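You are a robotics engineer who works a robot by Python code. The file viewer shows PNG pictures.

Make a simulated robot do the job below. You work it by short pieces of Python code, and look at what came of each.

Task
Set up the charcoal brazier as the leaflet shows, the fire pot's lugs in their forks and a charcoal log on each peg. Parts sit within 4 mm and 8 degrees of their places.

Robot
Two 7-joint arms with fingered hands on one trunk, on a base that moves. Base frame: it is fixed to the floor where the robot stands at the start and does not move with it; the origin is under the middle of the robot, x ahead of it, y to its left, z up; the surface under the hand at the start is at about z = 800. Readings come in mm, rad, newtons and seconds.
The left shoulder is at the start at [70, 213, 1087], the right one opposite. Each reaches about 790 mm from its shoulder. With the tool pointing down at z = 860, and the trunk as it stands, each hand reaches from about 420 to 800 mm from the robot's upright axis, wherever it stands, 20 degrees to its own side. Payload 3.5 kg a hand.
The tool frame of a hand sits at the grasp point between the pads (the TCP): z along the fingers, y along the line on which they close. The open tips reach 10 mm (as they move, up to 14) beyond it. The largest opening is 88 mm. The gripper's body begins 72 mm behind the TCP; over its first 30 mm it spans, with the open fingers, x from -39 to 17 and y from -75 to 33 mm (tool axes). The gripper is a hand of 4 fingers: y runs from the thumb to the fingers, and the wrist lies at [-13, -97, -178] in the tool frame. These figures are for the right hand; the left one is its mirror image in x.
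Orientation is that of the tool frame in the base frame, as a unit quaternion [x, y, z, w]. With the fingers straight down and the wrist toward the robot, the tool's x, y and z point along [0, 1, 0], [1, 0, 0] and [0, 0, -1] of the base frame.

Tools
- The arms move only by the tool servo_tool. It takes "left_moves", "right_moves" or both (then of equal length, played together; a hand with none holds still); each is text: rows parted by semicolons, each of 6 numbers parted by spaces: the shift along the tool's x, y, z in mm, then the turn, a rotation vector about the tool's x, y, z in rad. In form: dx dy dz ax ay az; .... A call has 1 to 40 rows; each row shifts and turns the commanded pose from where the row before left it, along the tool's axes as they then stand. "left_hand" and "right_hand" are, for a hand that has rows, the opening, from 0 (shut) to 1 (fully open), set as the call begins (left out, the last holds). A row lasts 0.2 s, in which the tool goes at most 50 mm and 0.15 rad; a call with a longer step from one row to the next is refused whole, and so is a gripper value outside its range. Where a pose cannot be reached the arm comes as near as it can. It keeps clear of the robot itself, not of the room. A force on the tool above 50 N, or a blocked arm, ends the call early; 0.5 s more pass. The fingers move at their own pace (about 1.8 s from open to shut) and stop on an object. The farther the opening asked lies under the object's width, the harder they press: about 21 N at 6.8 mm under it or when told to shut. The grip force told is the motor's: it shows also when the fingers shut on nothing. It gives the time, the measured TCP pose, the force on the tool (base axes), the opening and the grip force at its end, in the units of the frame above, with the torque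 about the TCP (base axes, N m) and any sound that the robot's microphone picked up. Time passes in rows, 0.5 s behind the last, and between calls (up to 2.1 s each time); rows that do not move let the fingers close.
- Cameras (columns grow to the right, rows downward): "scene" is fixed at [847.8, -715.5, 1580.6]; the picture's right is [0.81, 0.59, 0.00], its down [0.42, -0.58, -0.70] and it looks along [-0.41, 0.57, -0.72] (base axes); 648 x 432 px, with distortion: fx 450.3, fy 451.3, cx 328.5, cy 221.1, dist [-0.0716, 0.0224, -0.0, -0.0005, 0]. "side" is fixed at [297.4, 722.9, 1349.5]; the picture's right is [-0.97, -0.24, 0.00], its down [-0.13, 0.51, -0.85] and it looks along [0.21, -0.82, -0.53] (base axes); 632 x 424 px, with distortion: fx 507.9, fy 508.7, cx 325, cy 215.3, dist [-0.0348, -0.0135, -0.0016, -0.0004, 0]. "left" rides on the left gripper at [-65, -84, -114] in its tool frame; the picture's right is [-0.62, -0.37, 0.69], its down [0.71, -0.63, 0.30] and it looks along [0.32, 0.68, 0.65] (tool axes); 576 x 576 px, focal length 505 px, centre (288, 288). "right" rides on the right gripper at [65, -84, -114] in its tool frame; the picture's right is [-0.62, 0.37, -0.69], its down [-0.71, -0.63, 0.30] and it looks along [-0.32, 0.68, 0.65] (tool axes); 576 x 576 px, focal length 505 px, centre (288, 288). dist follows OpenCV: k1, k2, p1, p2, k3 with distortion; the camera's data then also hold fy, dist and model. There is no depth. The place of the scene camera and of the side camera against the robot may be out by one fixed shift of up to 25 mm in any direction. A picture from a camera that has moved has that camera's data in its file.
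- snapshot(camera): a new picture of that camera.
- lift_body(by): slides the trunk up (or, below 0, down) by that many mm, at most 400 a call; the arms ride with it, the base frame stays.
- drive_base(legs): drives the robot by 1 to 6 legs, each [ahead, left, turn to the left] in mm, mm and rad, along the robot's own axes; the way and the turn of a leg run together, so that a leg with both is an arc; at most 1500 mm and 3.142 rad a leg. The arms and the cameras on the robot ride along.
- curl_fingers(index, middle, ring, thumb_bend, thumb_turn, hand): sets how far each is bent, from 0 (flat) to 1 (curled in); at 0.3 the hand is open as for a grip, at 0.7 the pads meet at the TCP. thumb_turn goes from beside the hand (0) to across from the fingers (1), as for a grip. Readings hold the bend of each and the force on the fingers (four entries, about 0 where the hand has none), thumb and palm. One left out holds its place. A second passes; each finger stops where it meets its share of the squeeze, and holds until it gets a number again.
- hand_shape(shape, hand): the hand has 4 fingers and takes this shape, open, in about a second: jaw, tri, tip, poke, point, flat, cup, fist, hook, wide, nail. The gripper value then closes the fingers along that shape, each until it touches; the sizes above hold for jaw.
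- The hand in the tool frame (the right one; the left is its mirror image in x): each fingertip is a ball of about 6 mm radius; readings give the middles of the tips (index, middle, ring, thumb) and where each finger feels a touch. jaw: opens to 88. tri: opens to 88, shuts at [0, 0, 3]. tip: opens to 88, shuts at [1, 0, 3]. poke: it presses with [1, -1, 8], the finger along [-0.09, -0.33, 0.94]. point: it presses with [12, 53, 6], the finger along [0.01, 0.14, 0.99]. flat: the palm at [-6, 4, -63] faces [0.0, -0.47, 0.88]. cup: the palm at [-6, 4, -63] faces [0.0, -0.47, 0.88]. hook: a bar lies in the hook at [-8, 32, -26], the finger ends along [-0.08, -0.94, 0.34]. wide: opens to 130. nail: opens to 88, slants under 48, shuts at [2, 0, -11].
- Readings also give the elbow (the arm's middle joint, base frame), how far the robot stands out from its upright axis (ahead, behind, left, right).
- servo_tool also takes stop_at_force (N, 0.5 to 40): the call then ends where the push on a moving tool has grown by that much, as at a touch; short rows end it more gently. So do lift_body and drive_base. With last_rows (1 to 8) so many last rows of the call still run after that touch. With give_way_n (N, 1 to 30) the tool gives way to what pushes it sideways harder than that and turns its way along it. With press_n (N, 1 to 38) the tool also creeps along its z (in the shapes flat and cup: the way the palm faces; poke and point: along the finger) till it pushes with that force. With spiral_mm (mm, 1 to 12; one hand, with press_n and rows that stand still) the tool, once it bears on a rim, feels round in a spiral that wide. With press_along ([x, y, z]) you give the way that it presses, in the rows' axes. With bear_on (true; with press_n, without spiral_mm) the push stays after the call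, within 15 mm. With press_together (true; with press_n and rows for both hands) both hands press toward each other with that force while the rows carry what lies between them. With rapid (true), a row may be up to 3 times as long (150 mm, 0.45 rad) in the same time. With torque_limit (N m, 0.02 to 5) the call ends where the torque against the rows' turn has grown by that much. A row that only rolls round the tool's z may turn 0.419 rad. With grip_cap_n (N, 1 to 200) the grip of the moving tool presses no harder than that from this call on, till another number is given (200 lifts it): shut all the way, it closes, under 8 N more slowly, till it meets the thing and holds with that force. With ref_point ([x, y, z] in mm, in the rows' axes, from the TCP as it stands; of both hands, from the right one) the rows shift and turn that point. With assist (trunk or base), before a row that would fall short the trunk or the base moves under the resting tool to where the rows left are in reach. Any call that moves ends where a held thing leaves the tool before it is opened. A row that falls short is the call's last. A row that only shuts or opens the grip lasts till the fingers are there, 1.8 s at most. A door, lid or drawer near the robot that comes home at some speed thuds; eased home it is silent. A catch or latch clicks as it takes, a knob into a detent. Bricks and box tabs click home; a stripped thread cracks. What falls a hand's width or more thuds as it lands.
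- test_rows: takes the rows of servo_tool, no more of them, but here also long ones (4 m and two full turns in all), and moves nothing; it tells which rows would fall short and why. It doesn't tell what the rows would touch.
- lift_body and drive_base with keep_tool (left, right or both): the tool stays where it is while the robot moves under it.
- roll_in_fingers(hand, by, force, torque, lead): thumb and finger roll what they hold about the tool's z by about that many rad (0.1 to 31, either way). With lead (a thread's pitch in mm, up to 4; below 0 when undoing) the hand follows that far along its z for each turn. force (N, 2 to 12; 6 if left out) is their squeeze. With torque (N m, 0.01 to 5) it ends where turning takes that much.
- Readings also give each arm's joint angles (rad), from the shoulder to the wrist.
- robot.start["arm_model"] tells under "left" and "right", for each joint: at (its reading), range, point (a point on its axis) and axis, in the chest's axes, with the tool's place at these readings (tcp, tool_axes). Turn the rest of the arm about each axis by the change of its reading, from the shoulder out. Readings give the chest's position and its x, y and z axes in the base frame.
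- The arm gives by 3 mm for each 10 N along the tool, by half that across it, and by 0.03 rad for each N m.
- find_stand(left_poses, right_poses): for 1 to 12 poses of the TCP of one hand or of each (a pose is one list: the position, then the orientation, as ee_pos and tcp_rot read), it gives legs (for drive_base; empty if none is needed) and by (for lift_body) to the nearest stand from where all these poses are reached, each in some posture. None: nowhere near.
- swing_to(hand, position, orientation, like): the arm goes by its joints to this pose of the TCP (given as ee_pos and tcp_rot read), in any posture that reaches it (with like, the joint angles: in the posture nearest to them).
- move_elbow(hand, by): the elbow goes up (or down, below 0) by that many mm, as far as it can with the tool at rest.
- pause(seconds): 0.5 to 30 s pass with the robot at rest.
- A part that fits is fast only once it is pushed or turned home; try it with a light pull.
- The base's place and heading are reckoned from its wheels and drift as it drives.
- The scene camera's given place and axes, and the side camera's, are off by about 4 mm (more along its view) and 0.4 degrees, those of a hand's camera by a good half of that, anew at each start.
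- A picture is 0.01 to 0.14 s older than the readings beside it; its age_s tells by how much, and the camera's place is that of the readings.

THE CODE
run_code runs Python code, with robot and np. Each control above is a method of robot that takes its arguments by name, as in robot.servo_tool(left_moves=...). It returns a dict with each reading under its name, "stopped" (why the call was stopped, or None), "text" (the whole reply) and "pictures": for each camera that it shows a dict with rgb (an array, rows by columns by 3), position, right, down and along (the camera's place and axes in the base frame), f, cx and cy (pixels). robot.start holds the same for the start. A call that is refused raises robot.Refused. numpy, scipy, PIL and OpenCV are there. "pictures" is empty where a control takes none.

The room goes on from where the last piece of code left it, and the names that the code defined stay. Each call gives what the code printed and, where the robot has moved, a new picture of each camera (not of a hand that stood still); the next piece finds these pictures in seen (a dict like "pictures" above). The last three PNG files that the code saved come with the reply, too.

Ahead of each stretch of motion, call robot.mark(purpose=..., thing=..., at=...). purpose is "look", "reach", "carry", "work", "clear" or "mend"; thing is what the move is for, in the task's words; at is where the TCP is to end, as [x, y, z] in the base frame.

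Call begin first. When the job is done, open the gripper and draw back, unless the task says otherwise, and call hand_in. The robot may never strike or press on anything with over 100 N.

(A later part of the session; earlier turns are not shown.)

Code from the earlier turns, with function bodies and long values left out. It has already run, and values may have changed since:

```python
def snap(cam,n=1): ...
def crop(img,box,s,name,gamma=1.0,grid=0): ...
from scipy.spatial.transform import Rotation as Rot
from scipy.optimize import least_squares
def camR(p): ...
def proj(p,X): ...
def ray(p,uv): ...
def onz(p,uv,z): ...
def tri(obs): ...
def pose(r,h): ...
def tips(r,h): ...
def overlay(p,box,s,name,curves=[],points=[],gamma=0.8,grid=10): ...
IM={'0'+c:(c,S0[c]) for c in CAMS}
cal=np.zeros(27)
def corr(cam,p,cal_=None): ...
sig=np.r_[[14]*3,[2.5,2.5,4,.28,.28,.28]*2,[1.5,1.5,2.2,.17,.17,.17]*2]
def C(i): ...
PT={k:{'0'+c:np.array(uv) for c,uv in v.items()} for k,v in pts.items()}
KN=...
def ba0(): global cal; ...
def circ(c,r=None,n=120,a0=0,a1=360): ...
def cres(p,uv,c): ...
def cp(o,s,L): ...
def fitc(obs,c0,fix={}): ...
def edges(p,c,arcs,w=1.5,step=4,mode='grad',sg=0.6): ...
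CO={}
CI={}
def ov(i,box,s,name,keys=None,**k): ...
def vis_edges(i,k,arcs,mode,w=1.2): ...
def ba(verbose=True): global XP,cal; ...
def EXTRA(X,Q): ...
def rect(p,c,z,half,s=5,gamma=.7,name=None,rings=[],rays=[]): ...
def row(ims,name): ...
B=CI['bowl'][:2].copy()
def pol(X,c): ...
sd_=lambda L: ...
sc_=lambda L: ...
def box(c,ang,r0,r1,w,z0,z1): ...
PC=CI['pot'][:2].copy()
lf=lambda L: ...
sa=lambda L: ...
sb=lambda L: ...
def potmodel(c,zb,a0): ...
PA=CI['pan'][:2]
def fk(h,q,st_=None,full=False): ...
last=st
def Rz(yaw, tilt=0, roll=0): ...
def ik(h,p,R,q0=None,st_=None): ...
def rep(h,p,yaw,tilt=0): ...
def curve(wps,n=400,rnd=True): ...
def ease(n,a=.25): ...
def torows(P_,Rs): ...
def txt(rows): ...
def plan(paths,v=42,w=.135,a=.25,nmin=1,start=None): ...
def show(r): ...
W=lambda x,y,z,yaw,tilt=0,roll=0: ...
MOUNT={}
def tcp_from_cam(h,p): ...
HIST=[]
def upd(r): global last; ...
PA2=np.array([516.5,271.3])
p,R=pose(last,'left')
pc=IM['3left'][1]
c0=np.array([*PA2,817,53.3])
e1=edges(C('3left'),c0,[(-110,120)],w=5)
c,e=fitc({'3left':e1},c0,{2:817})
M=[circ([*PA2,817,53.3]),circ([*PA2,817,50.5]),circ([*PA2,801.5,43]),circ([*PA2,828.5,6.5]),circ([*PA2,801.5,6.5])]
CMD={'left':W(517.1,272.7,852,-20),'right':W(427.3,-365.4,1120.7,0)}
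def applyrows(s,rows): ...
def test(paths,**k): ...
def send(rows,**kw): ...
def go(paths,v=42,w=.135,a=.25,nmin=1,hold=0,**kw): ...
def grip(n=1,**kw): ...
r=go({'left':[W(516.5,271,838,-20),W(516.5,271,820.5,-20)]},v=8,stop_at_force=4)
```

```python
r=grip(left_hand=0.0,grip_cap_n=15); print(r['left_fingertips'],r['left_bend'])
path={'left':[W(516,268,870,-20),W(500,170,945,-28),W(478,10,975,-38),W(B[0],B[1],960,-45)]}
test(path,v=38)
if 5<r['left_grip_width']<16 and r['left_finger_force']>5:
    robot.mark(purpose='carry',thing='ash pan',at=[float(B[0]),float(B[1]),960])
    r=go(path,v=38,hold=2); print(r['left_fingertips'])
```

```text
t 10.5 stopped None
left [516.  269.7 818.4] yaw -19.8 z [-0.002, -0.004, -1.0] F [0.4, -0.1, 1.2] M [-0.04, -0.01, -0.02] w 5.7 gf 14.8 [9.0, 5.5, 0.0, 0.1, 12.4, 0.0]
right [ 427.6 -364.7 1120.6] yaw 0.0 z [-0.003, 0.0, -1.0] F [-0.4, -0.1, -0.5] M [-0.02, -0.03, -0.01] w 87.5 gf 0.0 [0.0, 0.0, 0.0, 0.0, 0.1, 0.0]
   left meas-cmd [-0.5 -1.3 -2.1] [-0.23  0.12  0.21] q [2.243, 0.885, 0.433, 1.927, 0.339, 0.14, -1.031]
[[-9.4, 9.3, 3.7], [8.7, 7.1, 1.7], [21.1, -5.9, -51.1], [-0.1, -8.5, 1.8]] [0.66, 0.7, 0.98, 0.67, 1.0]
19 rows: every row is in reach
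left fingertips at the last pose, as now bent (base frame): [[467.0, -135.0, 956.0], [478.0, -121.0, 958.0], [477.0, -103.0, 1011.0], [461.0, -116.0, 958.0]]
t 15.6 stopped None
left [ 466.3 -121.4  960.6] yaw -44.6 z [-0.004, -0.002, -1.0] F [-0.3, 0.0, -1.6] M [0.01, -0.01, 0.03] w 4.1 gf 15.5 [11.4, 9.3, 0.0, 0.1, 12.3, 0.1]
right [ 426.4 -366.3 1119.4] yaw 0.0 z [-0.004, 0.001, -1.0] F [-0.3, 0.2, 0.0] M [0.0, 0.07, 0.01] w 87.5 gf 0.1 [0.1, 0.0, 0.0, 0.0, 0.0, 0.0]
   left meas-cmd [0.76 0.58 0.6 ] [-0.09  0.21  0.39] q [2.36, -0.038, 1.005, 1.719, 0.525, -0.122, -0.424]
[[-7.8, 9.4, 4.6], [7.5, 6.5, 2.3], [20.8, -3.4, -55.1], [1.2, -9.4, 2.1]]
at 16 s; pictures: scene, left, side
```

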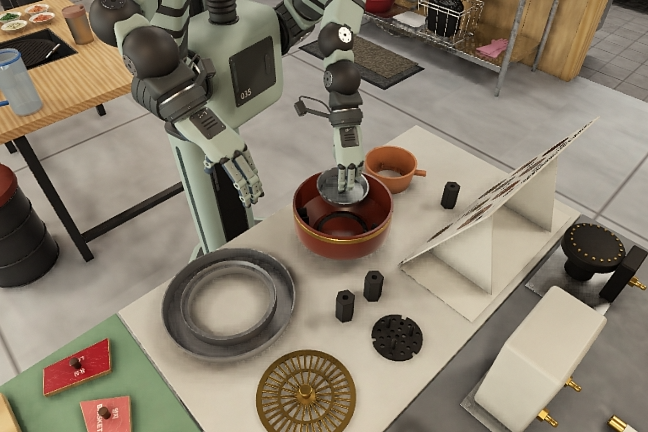

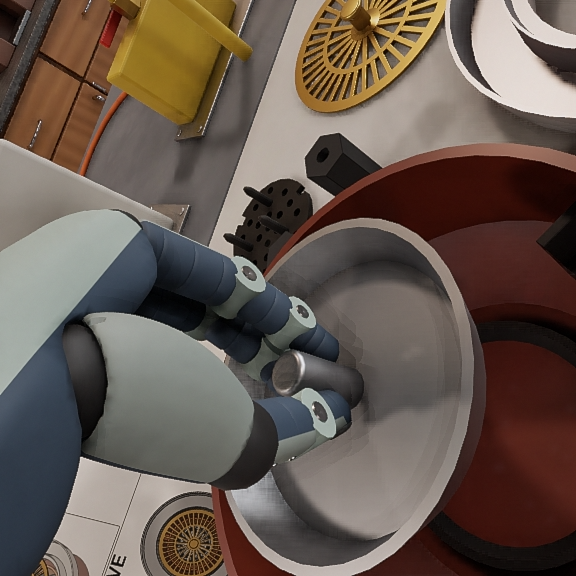

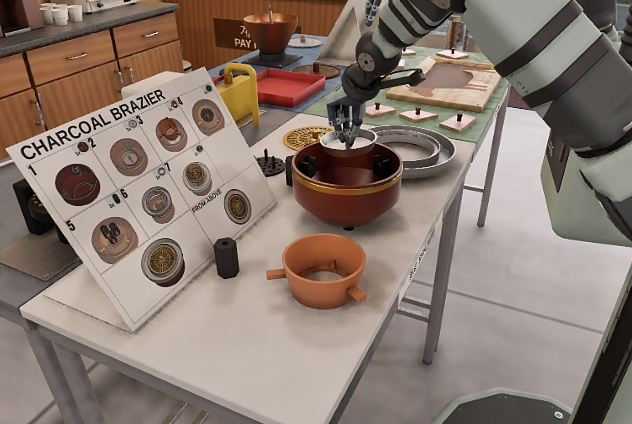

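```python
for c in('left','side','scene'): IM['4'+c]=(c,snap(c,3))
def tcirc(x,r,n=180,dz=0):
    R=Rot.from_rotvec([x[3],x[4],0]).as_matrix(); a=np.linspace(0,2*np.pi,n)
    return np.c_[r*np.cos(a),r*np.sin(a),np.full(n,dz)]@R.T+x[:3]
def pres(p,uv,curve3):
    q=proj(p,curve3); uv=np.atleast_2d(uv); out=[]
    a=q[:-1]; d=q[1:]-a; L=(d*d).sum(1)+1e-12
    for u in uv:
        t=np.clip(((u-a)*d).sum(1)/L,0,1); e=u-(a+t[:,None]*d); j=np.argmin((e*e).sum(1)); out.append((e[j,0]*d[j,1]-e[j,1]*d[j,0])/np.sqrt(L[j]))
    return np.array(out)
p,R=pose(last,'left'); x0=np.r_[p[:2],p[2]-1,0,0]
M=[tcirc(x0,53.3),tcirc(x0,50.5),circ([*B,914.6,104.5]),circ([*B,914.6,100]),circ([*B,820,47]),circ([*B,826,57])]
overlay(C('4left'),(200,100,576,576),2.6,'a.png',M,grid=20,gamma=.6)
row([overlay(C('4side'),(305,105,390,175),8,None,M),overlay(C('4scene'),(305,150,380,220),8,None,M)],'b.png')
crop(IM['4left'][1]['rgb'],(210,0,460,280),4.5,'c.png',.5,10)
```

```text
at 16 s; pictures: a.png, b.png, c.png
```

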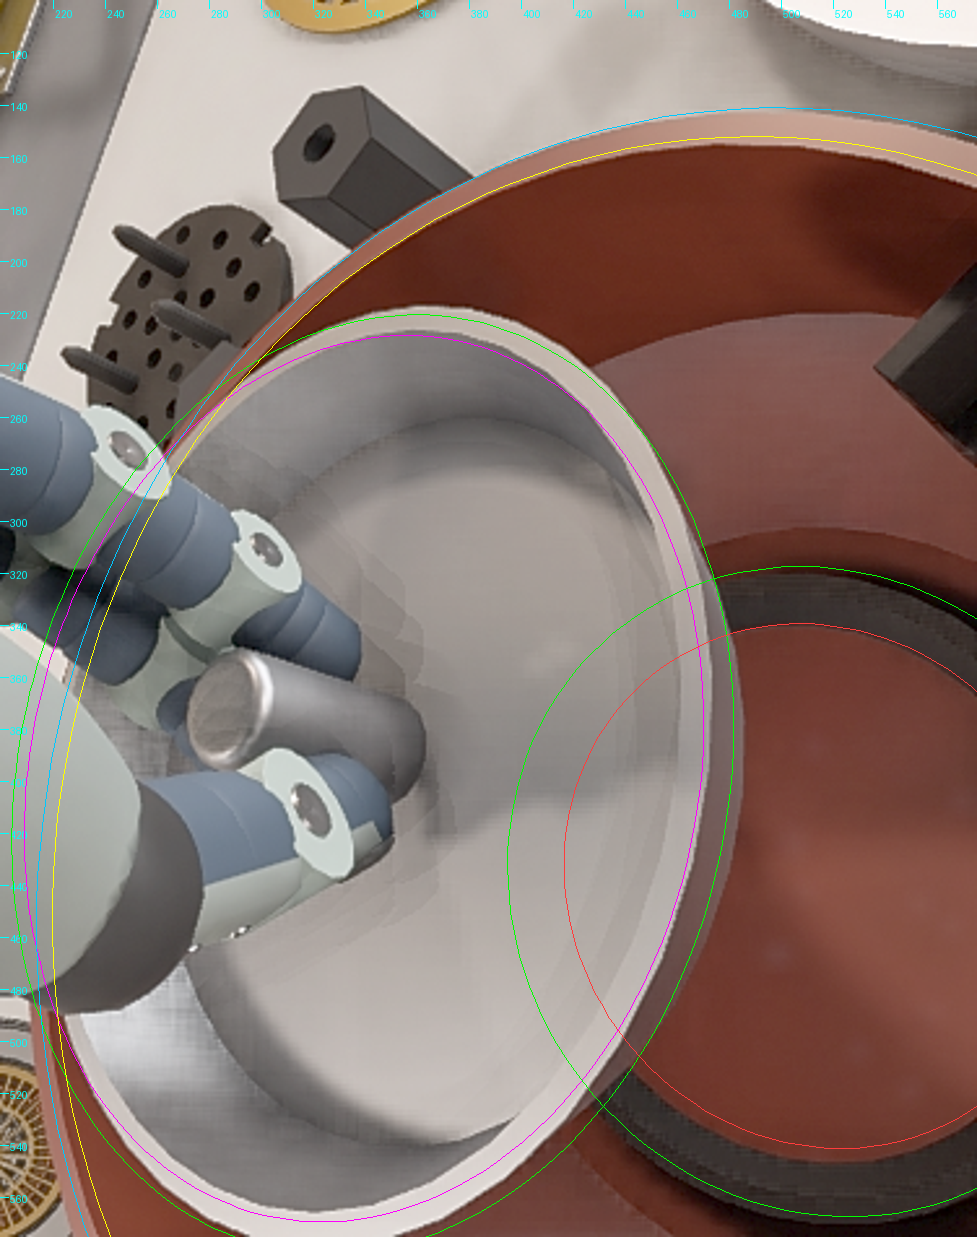

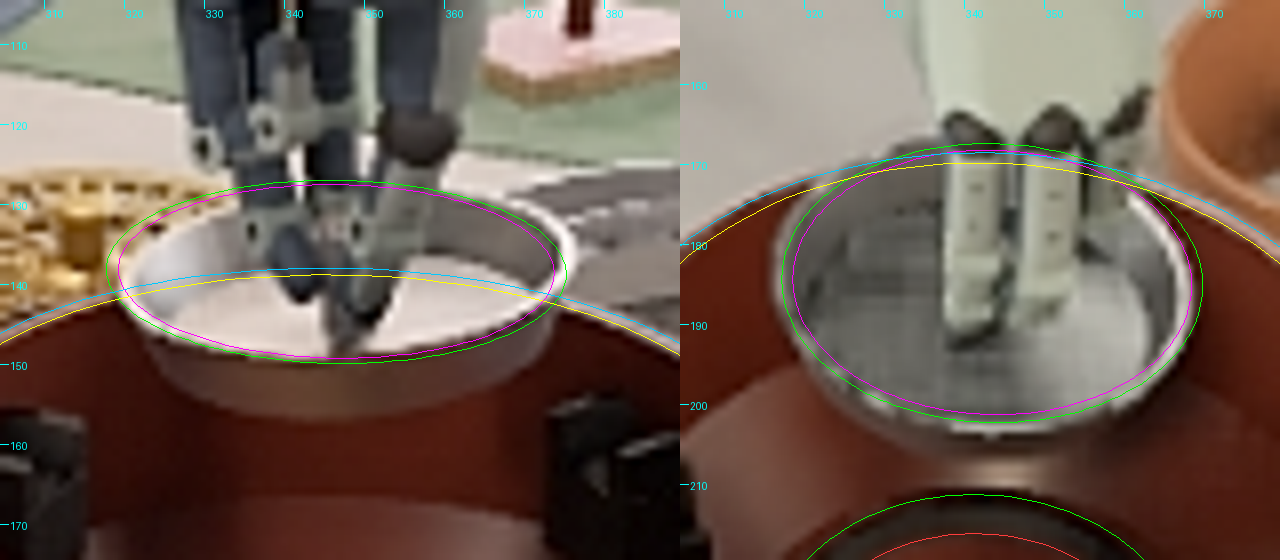

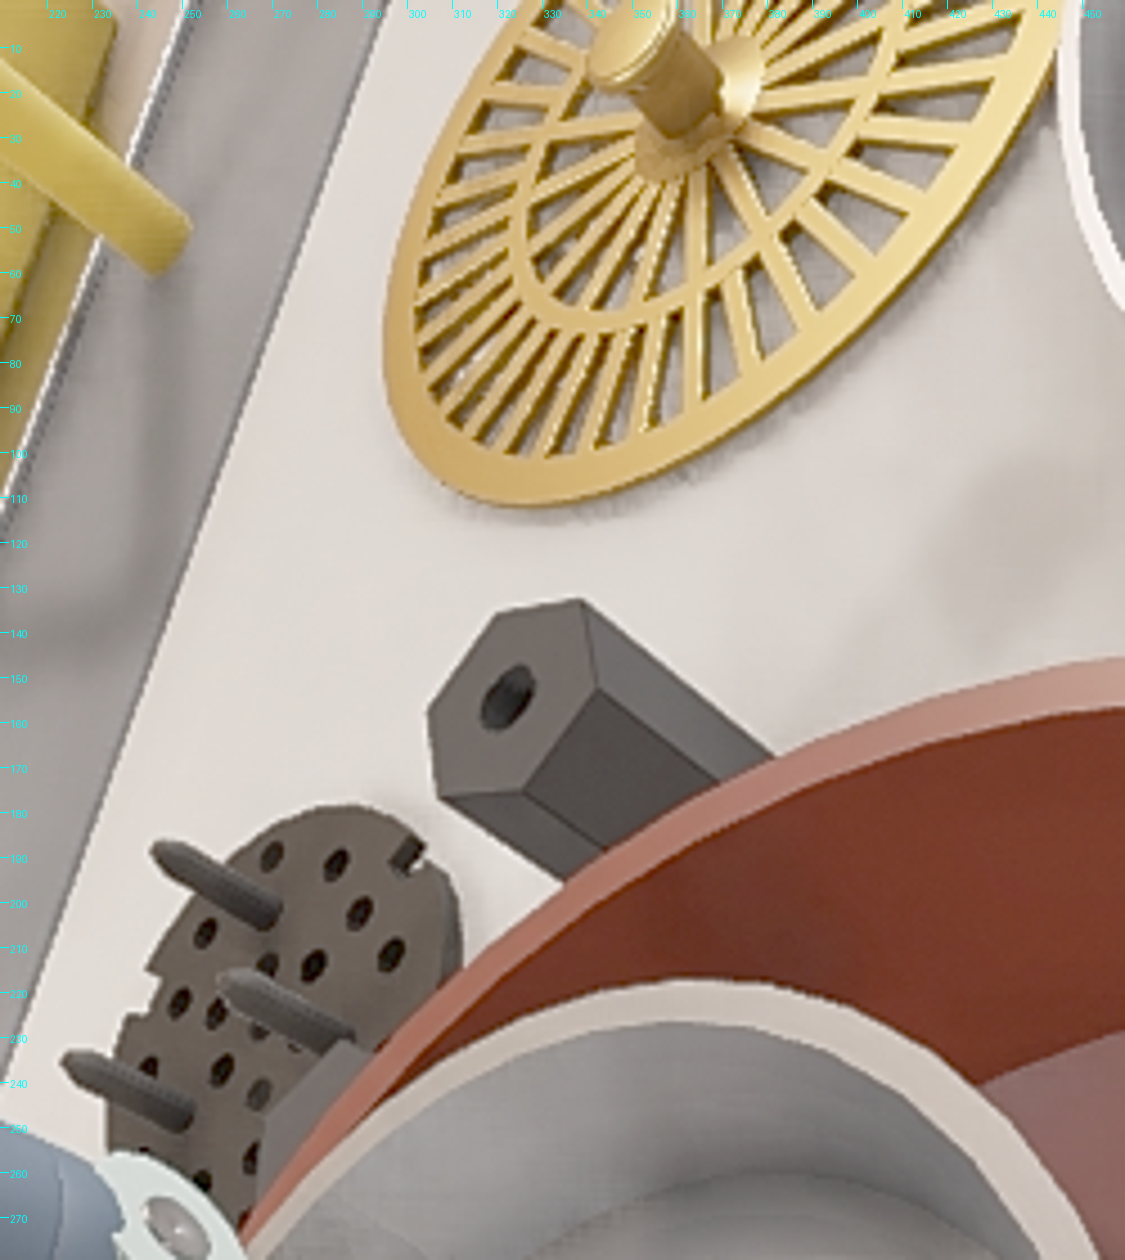

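```python
DP={}  # per-picture pose noise of the hand cameras
def corr2(i,c,dp):
    q=corr(*IM[i],c)
    if dp is not None:
        q['position']=q['position']+dp[:3]; R2=Rot.from_rotvec(np.radians(dp[3:])).as_matrix()@camR(q); q['right'],q['down'],q['along']=R2.T
    return q
def C(i): return corr2(i,cal,DP.get(i))
def ba(verbose=True):
    global cal,XP
    names=list(PT); X0=np.array([tri([(C(i),uv) for i,uv in PT[k].items()])[0] for k in names]); cn=list(CO)
    used=sorted({i for d in list(PT.values())+list(CO.values()) for i in d}|{k[0] for k in KN}); hs=[i for i in used if IM[i][0] in('left','right')]
    n=len(names)*3; m=len(cn)*4; sp=np.tile([.7,.7,.7,.11,.11,.11],len(hs))
    def f(x):
        c=x[:27]; X=x[27:27+n].reshape(-1,3); Q=x[27+n:27+n+m].reshape(-1,4); D=dict(zip(hs,x[27+n+m:].reshape(-1,6)))
        cs={i:corr2(i,c,D.get(i)) for i in used}; r=[c/sig,x[27+n+m:]/sp]
        for k,Xk in zip(names,X):
            for i,uv in PT[k].items(): r.append((proj(cs[i],Xk)[0]-uv)/(0.35 if IM[i][0] in('scene','side') else 0.7))
        for i,Xk,uv,s in KN: r.append((proj(cs[i],Xk)[0]-uv)/s)
        for k,q in zip(cn,Q):
            for i,uv in CO[k].items(): r.append(cres(cs[i],uv,q)/((0.35 if IM[i][0] in('scene','side') else 0.6)*max(1,np.sqrt(len(uv)/6))))
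        r.append(np.array(EXTRA(dict(zip(names,X)),dict(zip(cn,Q)))))
        return np.concatenate(r)
    s=least_squares(f,np.r_[cal,X0.ravel(),np.array([CI[k] for k in cn]).ravel(),np.array([DP.get(i,np.zeros(6)) for i in hs]).ravel()],loss='soft_l1',f_scale=2,x_scale='jac',max_nfev=15); cal=s.x[:27]
    sd=np.sqrt(np.diag(np.linalg.inv(s.jac.T@s.jac)))
    XP=dict(zip(names,s.x[27:27+n].reshape(-1,3)))
    for k,q in zip(cn,s.x[27+n:27+n+m].reshape(-1,4)): CI[k]=q
    for i,d in zip(hs,s.x[27+n+m:].reshape(-1,6)): DP[i]=d
    if verbose:
        print(cal[:3],cal[3:].reshape(4,6),'cost',s.cost,len(s.fun)); print(DP)
        for k,d in zip(names,sd[27:27+n].reshape(-1,3)): print(k,XP[k],d,{i:round(float(np.linalg.norm(proj(C(i),XP[k])[0]-uv)),2) for i,uv in PT[k].items()})
        for k,d in zip(cn,sd[27+n:].reshape(-1,2)[:m//2].reshape(-1,4)): print(k,CI[k],d,{i:round(float(np.sqrt(np.mean(cres(C(i),uv,CI[k])**2))),2) for i,uv in CO[k].items()})
l4=lambda L:cp((200,100),2.6,L); l4c=lambda L:cp((210,0),4.5,L)
PT['logC']['4left']=l4c((508,697))
PT['post']['1left']=cp((240,0),2.2,(354,900))
CO['grill']['4left']=vis_edges('4left','grill',[(0,110)],'grad',3)
CI['bowlO']=np.array([*B,914.6,104.5]); CI['bowlI']=np.array([*B,914.6,99.5]); CI['seat']=np.array([*B,820,47.])
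CO['bowlO']={'4left':np.r_[edges(C('4left'),CI['bowlO'],[(-112,-30)],w=3),l4([(30,1020),(62,1160)])]}
CO['bowlI']={'4left':np.r_[l4([(760,145),(880,158),(960,182),(600,164),(480,202),(380,258),(50,1030),(85,1180)])]}
CO['seat']={'4left':l4([(740,634),(800,626),(900,645),(960,686),(635,1070),(720,1133),(830,1161),(950,1133)]),'0scene':sc_([(405,740),(450,650),(530,600),(640,582),(760,610),(860,675),(905,740)])}
CI['panI']=np.array([*PA,817,50.5]); CO['panI']={'1left':edges(C('1left'),CI['panI'],[(-180,60)],w=2.5)}
CI['potI']=np.array([*PC,860,60.5]); CO['potI']={'0left':edges(C('0left'),CI['potI'],[(-10,90)],w=2),'1left':edges(C('1left'),CI['potI'],[(20,110)],w=3)}
CI['potO']=np.array([*PC,860,65.5]); CO['potO']={'0left':edges(C('0left'),CI['potO'],[(-10,15),(35,90)],w=2),'1left':edges(C('1left'),CI['potO'],[(45,100)],w=3)}
def EXTRA(X,Q):
    e=[(X['logA'][2]-X['logB'][2])/.3,(X['logC'][2]-X['logB'][2])/.3,*((X['post'][:2]-Q['pan'][:2])/.3),*((X['knob'][:2]-Q['grill'][:2])/.3),*((X['grate'][:2]-Q['grate'][:2])/.3),*((Q['ringO'][:2]-Q['ringI'][:2])/.3)]
    for a,b in(('bowlO','bowl'),('bowlI','bowl'),('panI','pan'),('potI','pot'),('potO','pot')): e+=list((Q[a][:3]-Q[b][:3])/.2)
    e+=list((Q['seat'][:2]-Q['bowl'][:2])/.2)+[(X['logA'][2]-Q['pot'][2])/1.5]
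    return e
ba(); B=CI['bowl'][:2].copy(); PC=CI['pot'][:2].copy()
oo=l4([(420,305),(560,345),(650,430),(710,600),(712,700),(680,900),(600,1080),(500,1200),(270,355)]); ii=l4([(410,331),(560,380),(655,525),(680,700),(650,890),(520,1115),(320,1211),(130,1090),(280,370)])
so=cp((305,105),8,[(115,272),(579,255),(330,359),(500,335)]); co=cp((305,150),8,[(93,265),(513,295),(310,436)])
rI=CI['panI'][3]
s=least_squares(lambda x:np.r_[pres(C('4left'),oo,tcirc(x,rI+2.8))/1.2,pres(C('4left'),ii,tcirc(x,rI))/1.2,pres(C('4side'),so,tcirc(x,rI+2.8))/.5,pres(C('4scene'),co,tcirc(x,rI+2.8))/.5],x0,diff_step=None,x_scale=[1,1,1,.02,.02])
print(s.x[:3],np.degrees(s.x[3:]),s.fun); xp=s.x
print('pan bottom centre',xp[:3]+Rot.from_rotvec([*xp[3:],0]).apply([0,0,-18]),'tcp',p,CMD['left'][0])
```

```text
[ -7.1   14.34 -16.32] [[-0.01  0.22  2.29 -0.14  0.36  0.46]
 [-0.06 -0.25 -0.53  0.14 -0.09  0.2 ]
 [ 0.94 -1.15 -0.15  0.02  0.09 -0.06]
 [ 0.08 -1.06 -0.94  0.1  -0.12 -0.12]] cost 94.81750156950369 878
{'0left': array([-0.08, -0.01,  0.05,  0.  , -0.01, -0.01]), '0right': array([0.08, 0.18, 0.14, 0.01, 0.03, 0.08]), '1left': array([-0.04,  0.05,  0.04,  0.01,  0.01,  0.01]), '4left': array([-0.08, -0.38, -0.14, -0.03,  0.04, -0.  ])}
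logA [617.19 118.08 860.14] [0.97 1.15 1.04] {'0side': 0.37, '0scene': 0.18, '0left': 0.41}
logB [ 604.39 -216.15  860.02] [1.05 1.09 1.03] {'0scene': 0.08, '0right': 0.15}
logC [ 584.19 -287.45  859.93] [1.01 1.06 1.04] {'0scene': 0.11, '0right': 0.24, '4left': 0.49}
grate [ 693.73 -272.3   805.4 ] [1.15 1.16 1.45] {'0scene': 0.17, '0right': 0.58}
knob [ 620.96 -460.65  824.92] [1.2  1.29 1.35] {'0scene': 0.78, '0right': 0.43, '0side': 0.24}
post [468.18 281.98 828.84] [0.91 1.11 1.27] {'0side': 0.27, '0scene': 0.15, '1left': 0.17}
bowl [ 465.86 -122.04  915.04  102.15] [0.8  0.89 0.89 0.41] {'0side': 0.38, '0scene': 0.24}
pot [451.47 114.34 860.29  63.02] [0.82 1.02 1.03 0.27] {'0side': 0.38, '0scene': 0.19, '0left': 0.45}
pan [468.3  282.17 817.24  51.75] [0.91 1.12 1.27 0.29] {'0side': 0.53, '0scene': 0.26}
ringO [ 389.76 -404.83  833.1   127.47] [1.07 1.16 1.16 0.4 ] {'0side': 0.33, '0scene': 0.54, '0right': 0.68}
ringI [ 389.85 -404.78  835.17   91.72] [1.07 1.15 1.16 0.36] {'0side': 0.54, '0scene': 0.61, '0right': 0.36}
grill [ 621.16 -460.83  802.36   85.95] [1.19 1.27 1.2  0.33] {'0scene': 0.23, '0right': 0.4, '0side': 0.38, '4left': 0.44}
grate [ 693.8  -272.26  801.67   49.08] [1.13 1.14 1.13 0.23] {'0scene': 0.31, '0right': 0.66, '0side': 0.29}
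bowlO [ 465.87 -122.14  915.06  104.07] [0.82 0.91 0.91 0.67] {'4left': 1.08}
bowlI [ 465.82 -122.02  915.01   98.98] [0.82 0.9  0.91 0.61] {'4left': 0.62}
seat [ 465.91 -121.95  820.62   47.43] [0.81 0.89 1.3  0.29] {'4left': 0.56, '0scene': 0.38}
panI [468.33 282.18 817.26  50.04] [0.91 1.12 1.28 0.26] {'1left': 0.3}
potI [451.42 114.38 860.34  60.36] [0.84 1.04 1.04 0.37] {'0left': 0.28, '1left': 0.2}
potO [451.38 114.42 860.24  65.41] [0.84 1.04 1.04 0.36] {'0left': 0.18, '1left': 1.02}
[ 465.4  -123.58  958.68] [-0.79  6.06] [ 0.48  0.24 -2.41 -1.84  0.28  1.33 -0.24 -3.98 -1.11  1.82  0.49  0.23  1.3   1.84  2.05  0.7   1.14 -0.06 -1.84 -2.11  1.22 -2.33 -0.75 -0.76  0.01]
pan bottom centre [ 463.5  -123.83  940.79] tcp [ 466.3 -121.4  960.6] [ 465.54 -121.98  960.  ]
at 16 s; pictures: none, as the robot has not moved
```

```python
pt=(np.array([466.3,-121.4,960.6])+CMD['left'][0])/2; Rt=CMD['left'][1]
cen=xp[:3]+Rot.from_rotvec([*xp[3:],0]).apply([0,0,-8])
dR=Rot.from_rotvec(-0.6*np.r_[xp[3:],0]).as_matrix()
off=dR@(cen-pt); Rn=dR@Rt
tgt=np.r_[B,820.6+10]-off; print(off,tgt)
robot.mark(purpose='carry',thing='ash pan',at=tgt.tolist())
r=go({'left':[(tgt+[0,0,70],Rn),(tgt+[0,0,16],Rn)]},v=24)
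IM['5left']=('left',snap('left')); IM['5scene']=('scene',snap('scene'))
M=[circ([*B,820.6,47.4]),circ([*B,826,57]),circ([*B,820.6+18+16,53.3])]
row([overlay(C('5left'),(200,150,576,576),1.8,None,M,grid=20,gamma=.6),overlay(C('5scene'),(295,165,395,245),7,None,M)],'a.png')
```

```text
[-0.75 -1.92 -9.65] [ 466.61 -120.12  840.25]
t 17.2 stopped None
left [ 468.2 -121.   857.4] yaw -44.8 z [0.064, 0.007, -0.998] F [0.2, -0.4, -0.8] M [-0.03, -0.01, -0.01] w 4.2 gf 14.3 [11.8, 8.8, 0.0, 0.1, 12.9, 0.0]
right [ 426.5 -366.3 1119.3] yaw 0.0 z [-0.004, 0.001, -1.0] F [0.4, 0.1, -0.3] M [0.01, -0.01, 0.0] w 87.5 gf 0.1 [0.0, 0.0, 0.0, 0.1, 0.0, 0.0]
   left meas-cmd [ 1.59 -0.88  1.15] [-0.08 -0.04  0.28] q [2.157, -0.124, 0.892, 1.759, 0.466, 0.195, -0.463]
at 17 s; pictures: scene, left, side, a.png
```

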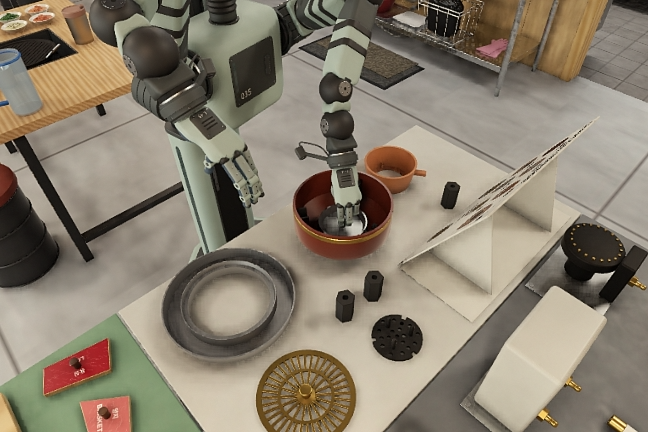

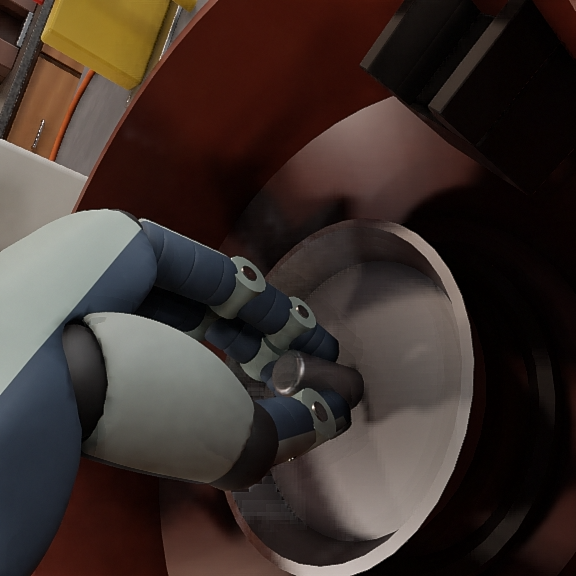

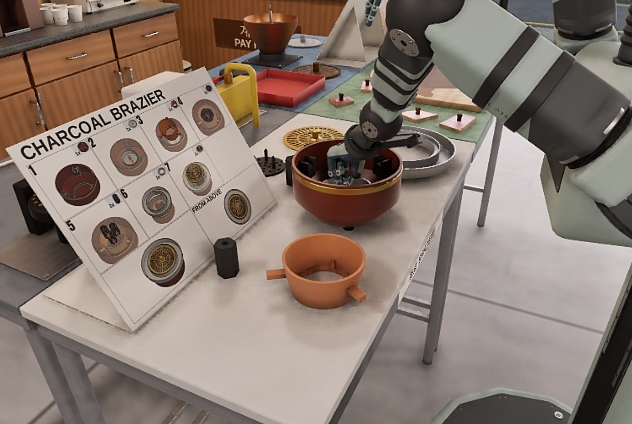

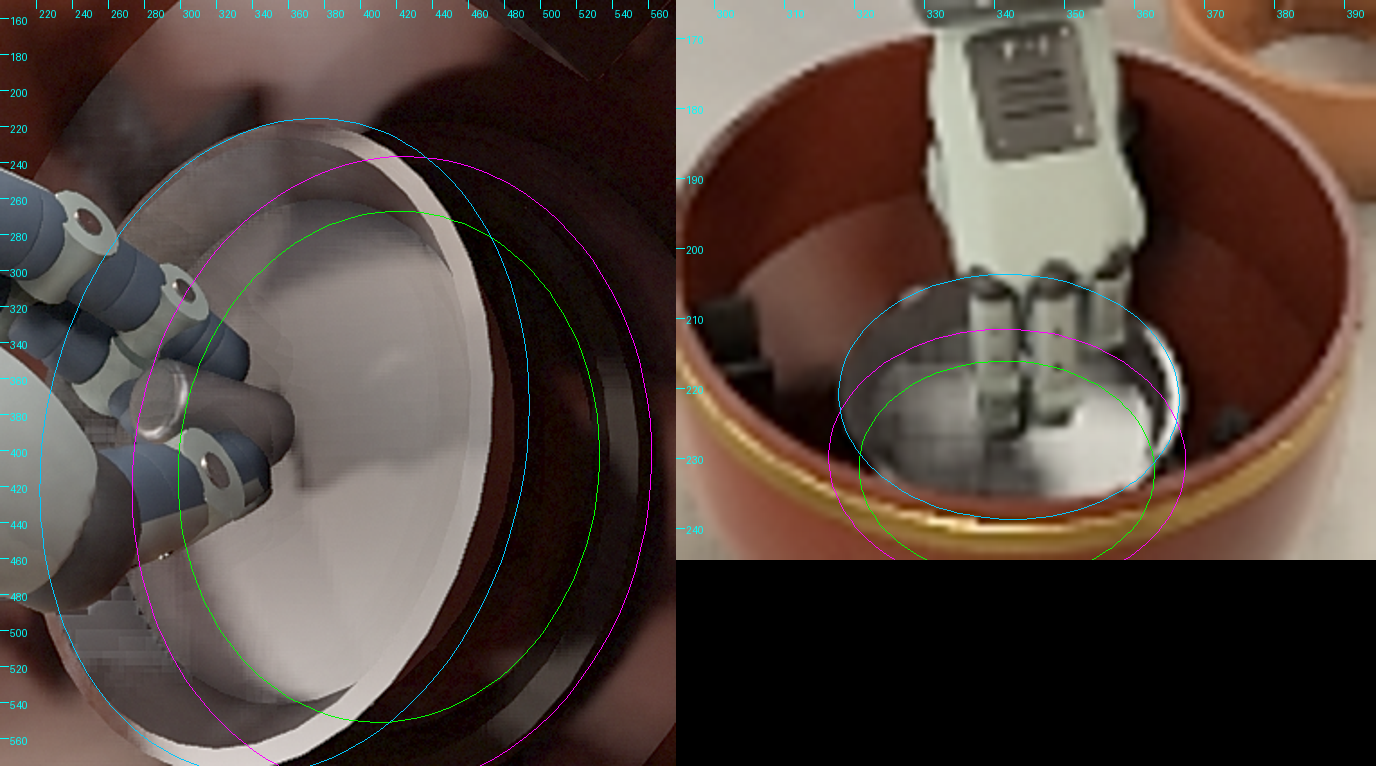

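```python
r=go({'left':[(tgt+[-1,.5,8],Rn),(tgt+[-1,.5,-5],Rn)]},v=3.5,a=0,stop_at_force=4)
print(r['left_fingertips'])
IM['6left']=('left',snap('left')); IM['6scene']=('scene',snap('scene'))
M=[circ([*B,820.6+18,53.0]),circ([*B,820.6+18,50]),circ([*B,820.6+30,6.5])]
row([overlay(C('6left'),(200,150,576,576),1.8,None,M,grid=20,gamma=.6),overlay(C('6scene'),(295,165,395,245),7,None,M)],'a.png')
```

```text
t 19.4 stopped stopped in row 7 (left hand): the force on the tool changed by as much as was asked; the commanded pose now lies on the row's line, as far along as the tool got
left [ 467.1 -120.5  839.3] yaw -44.9 z [0.065, 0.005, -0.998] F [-0.5, -1.2, -0.1] M [0.02, -0.04, -0.02] w 4.3 gf 15.0 [13.7, 9.5, 0.0, 0.0, 13.4, 0.1]
right [ 426.4 -366.4 1119.2] yaw 0.0 z [-0.004, 0.001, -1.0] F [0.4, -0.3, -0.8] M [0.04, 0.01, 0.01] w 87.5 gf 0.0 [0.1, 0.0, 0.0, 0.0, 0.0, 0.1]
stopped in row 7 (left hand): the force on the tool changed by as much as was asked; the commanded pose now lies on the row's line, as far along as the tool got
  cmd reset left
[[-5.8, 9.5, 4.2], [7.5, 6.5, 2.3], [20.8, -3.4, -55.1], [0.2, -8.4, 2.1]]
at 19 s; pictures: scene, left, side, a.png
```

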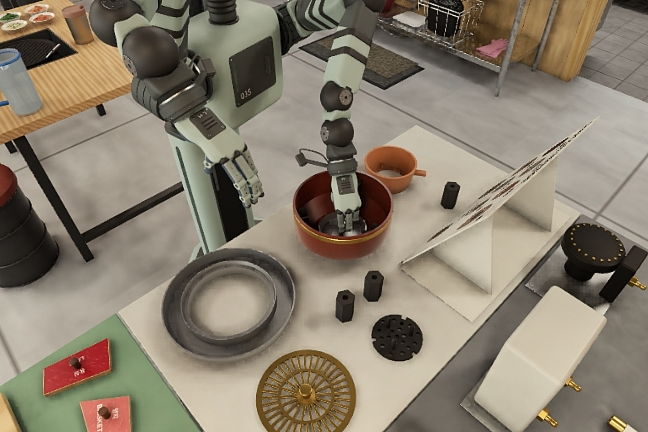

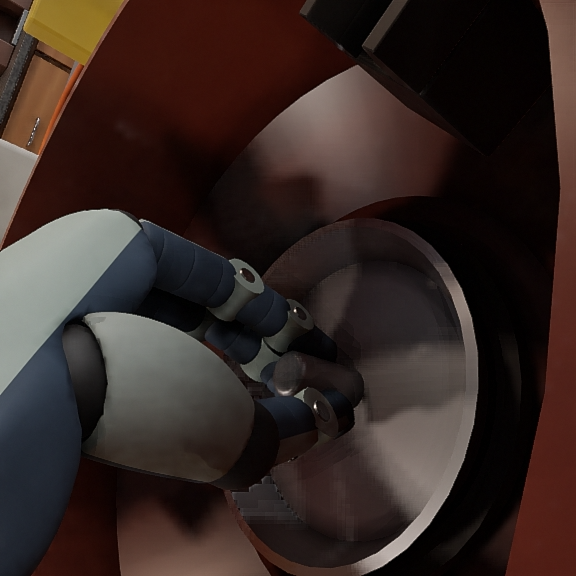

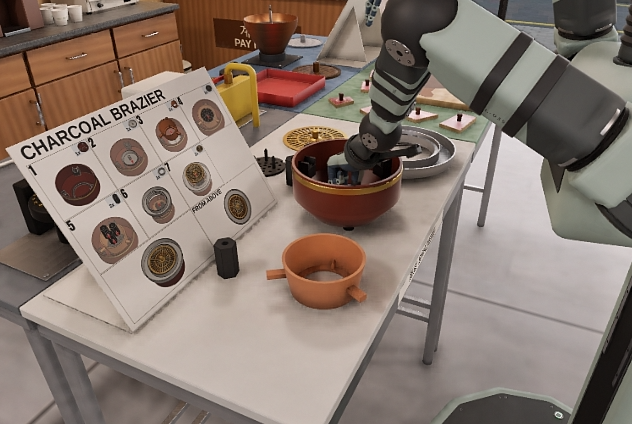

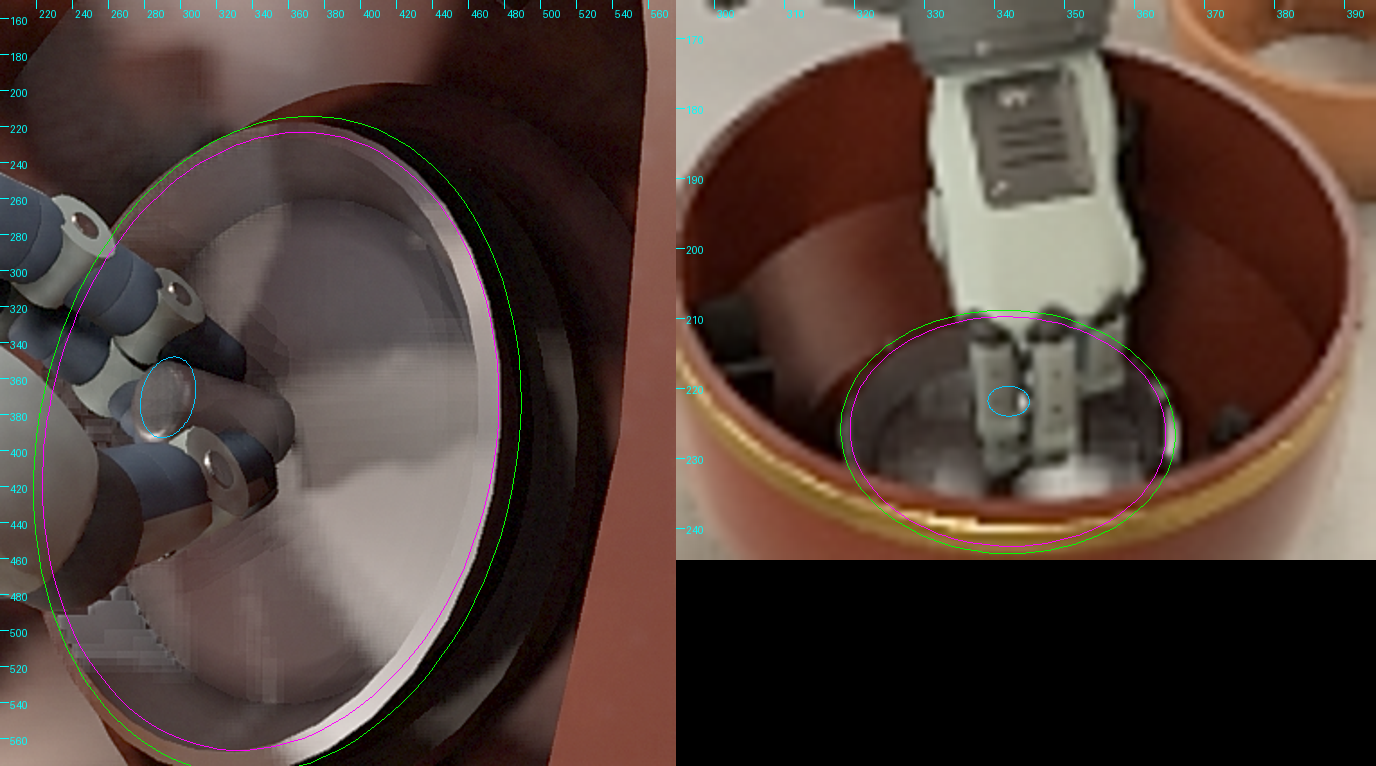

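```python
robot.mark(purpose='clear',thing='ash pan',at=[463,-112,965])
r=grip(left_hand=0.3)
p0=CMD['left'][0]
r=go({'left':[(p0+[0,0,35],CMD['left'][1]),W(463,-112,965,-50)]},v=32)
def potW(c,z,aL,rad=60.2,tilt=6):
    u=np.array([np.cos(np.radians(aL)),np.sin(np.radians(aL))])
    return {'left':W(*(c+rad*u),z,aL-180,tilt),'right':W(*(c-rad*u),z,aL,tilt)}
g=potW(PC,848,110); g1=potW(PC,900,110,rad=62)
pp={'left':[W(445,60,985,-60,3),W(430,165,950,-70,6),g1['left'],g['left']],'right':[W(455,-200,1040,50,3),W(474,20,965,105,6),g1['right'],g['right']]}
test(pp)
```

```text
t 20.9 stopped None
left [ 466.6 -119.4  837.5] yaw -44.9 z [0.062, 0.006, -0.998] F [0.0, -0.5, -0.3] M [0.03, 0.0, 0.0] w 26.4 gf 0.0 [0.0, 0.1, 0.0, 0.0, 0.0, 0.0]
right [ 426.4 -366.3 1119.4] yaw 0.0 z [-0.004, 0.001, -1.0] F [0.1, -0.1, 0.4] M [-0.03, 0.01, 0.01] w 87.5 gf 0.0 [0.0, 0.0, 0.0, 0.1, 0.0, 0.0]
   left meas-cmd [-0.5  1.1 -1.8] [0.06 0.15 0.  ] q [2.114, -0.14, 0.862, 1.752, 0.445, 0.234, -0.475]
t 22.3 stopped None
left [ 459.1 -112.1  966.8] yaw -49.8 z [-0.006, 0.004, -1.0] F [-0.8, 0.5, -0.4] M [0.01, 0.03, 0.03] w 26.5 gf 0.1 [0.0, 0.0, 0.0, 0.0, 0.1, 0.0]
right [ 426.6 -366.4 1119.3] yaw 0.0 z [-0.004, 0.001, -1.0] F [-0.1, -0.5, 0.1] M [0.0, 0.02, -0.01] w 87.5 gf 0.1 [0.0, 0.1, 0.0, 0.1, 0.0, 0.0]
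   left meas-cmd [-3.9 -0.1  1.8] [0.24 0.33 0.24] q [2.379, 0.009, 0.986, 1.752, 0.466, -0.159, -0.511]
21 rows: every row is in reach
left fingertips at the last pose, as now bent (base frame): [[431.0, 151.0, 847.0], [445.0, 155.0, 847.0], [447.0, 188.0, 893.0], [424.0, 189.0, 843.0]]
right fingertips at the last pose, as now bent (base frame): [[448.0, 102.0, 852.0], [461.0, 108.0, 851.0], [474.0, 112.0, 854.0], [486.0, 11.0, 843.0]]
at 22 s; pictures: scene, left, side
```

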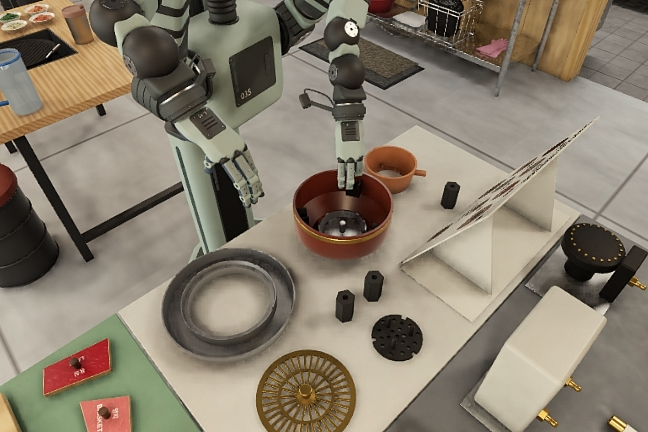

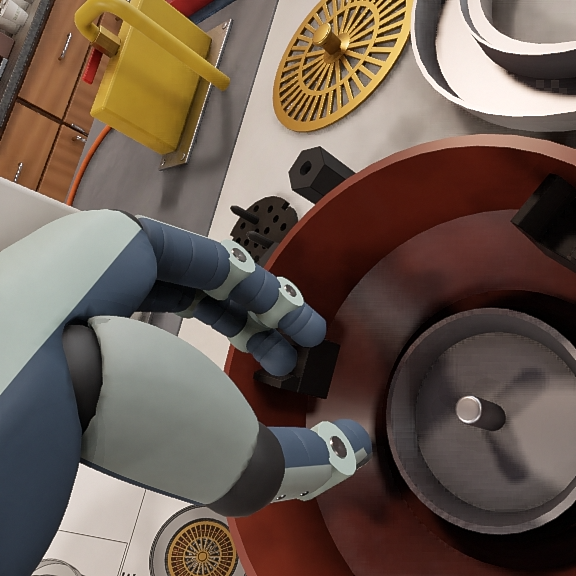

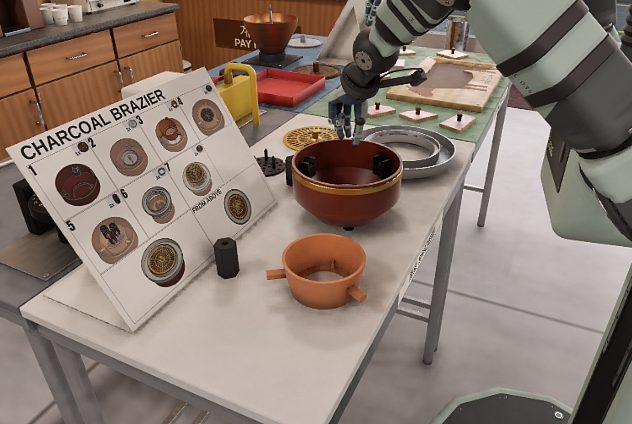

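```python
for c in('left','side','scene'): IM['7'+c]=(c,snap(c,3))
print('cam tcp',IM['7left'][1]['position']-pose(last,'left')[1]@np.array([-65,-84,-114]))
def forkmodel(c,a0):
    L=[]
    for k in range(3):
        a=a0+120*k; v=np.array([-np.sin(np.radians(a)),np.cos(np.radians(a))])
        L.append(box(c,a,77,98,30,862,882))
        for s in(-1,1): L.append(box(np.array(c[:2])+s*13.6*v,a,77,98,2.6,882,897))
    return L
M=[circ([*B,838.6,53.0]),circ([*B,838.6,50]),circ([*B,850.6,6.5]),circ(CI['bowlO']),circ(CI['bowlI'])]+forkmodel(B,-13.2)
overlay(C('7left'),(220,120,576,576),2.7,'a.png',M,grid=20,gamma=.5)
row([overlay(C('5left'),(340,0,576,210),3,None,M[3:],grid=20,gamma=.45),overlay(C('7scene'),(290,165,395,245),6.5,None,M,gamma=.6)],'b.png')
overlay(C('7side'),(290,140,400,190),12,'c.png',M[5:],gamma=.5)
```

```text
cam tcp [ 460.92 -112.14  967.7 ]
at 22 s; pictures: a.png, b.png, c.png
```

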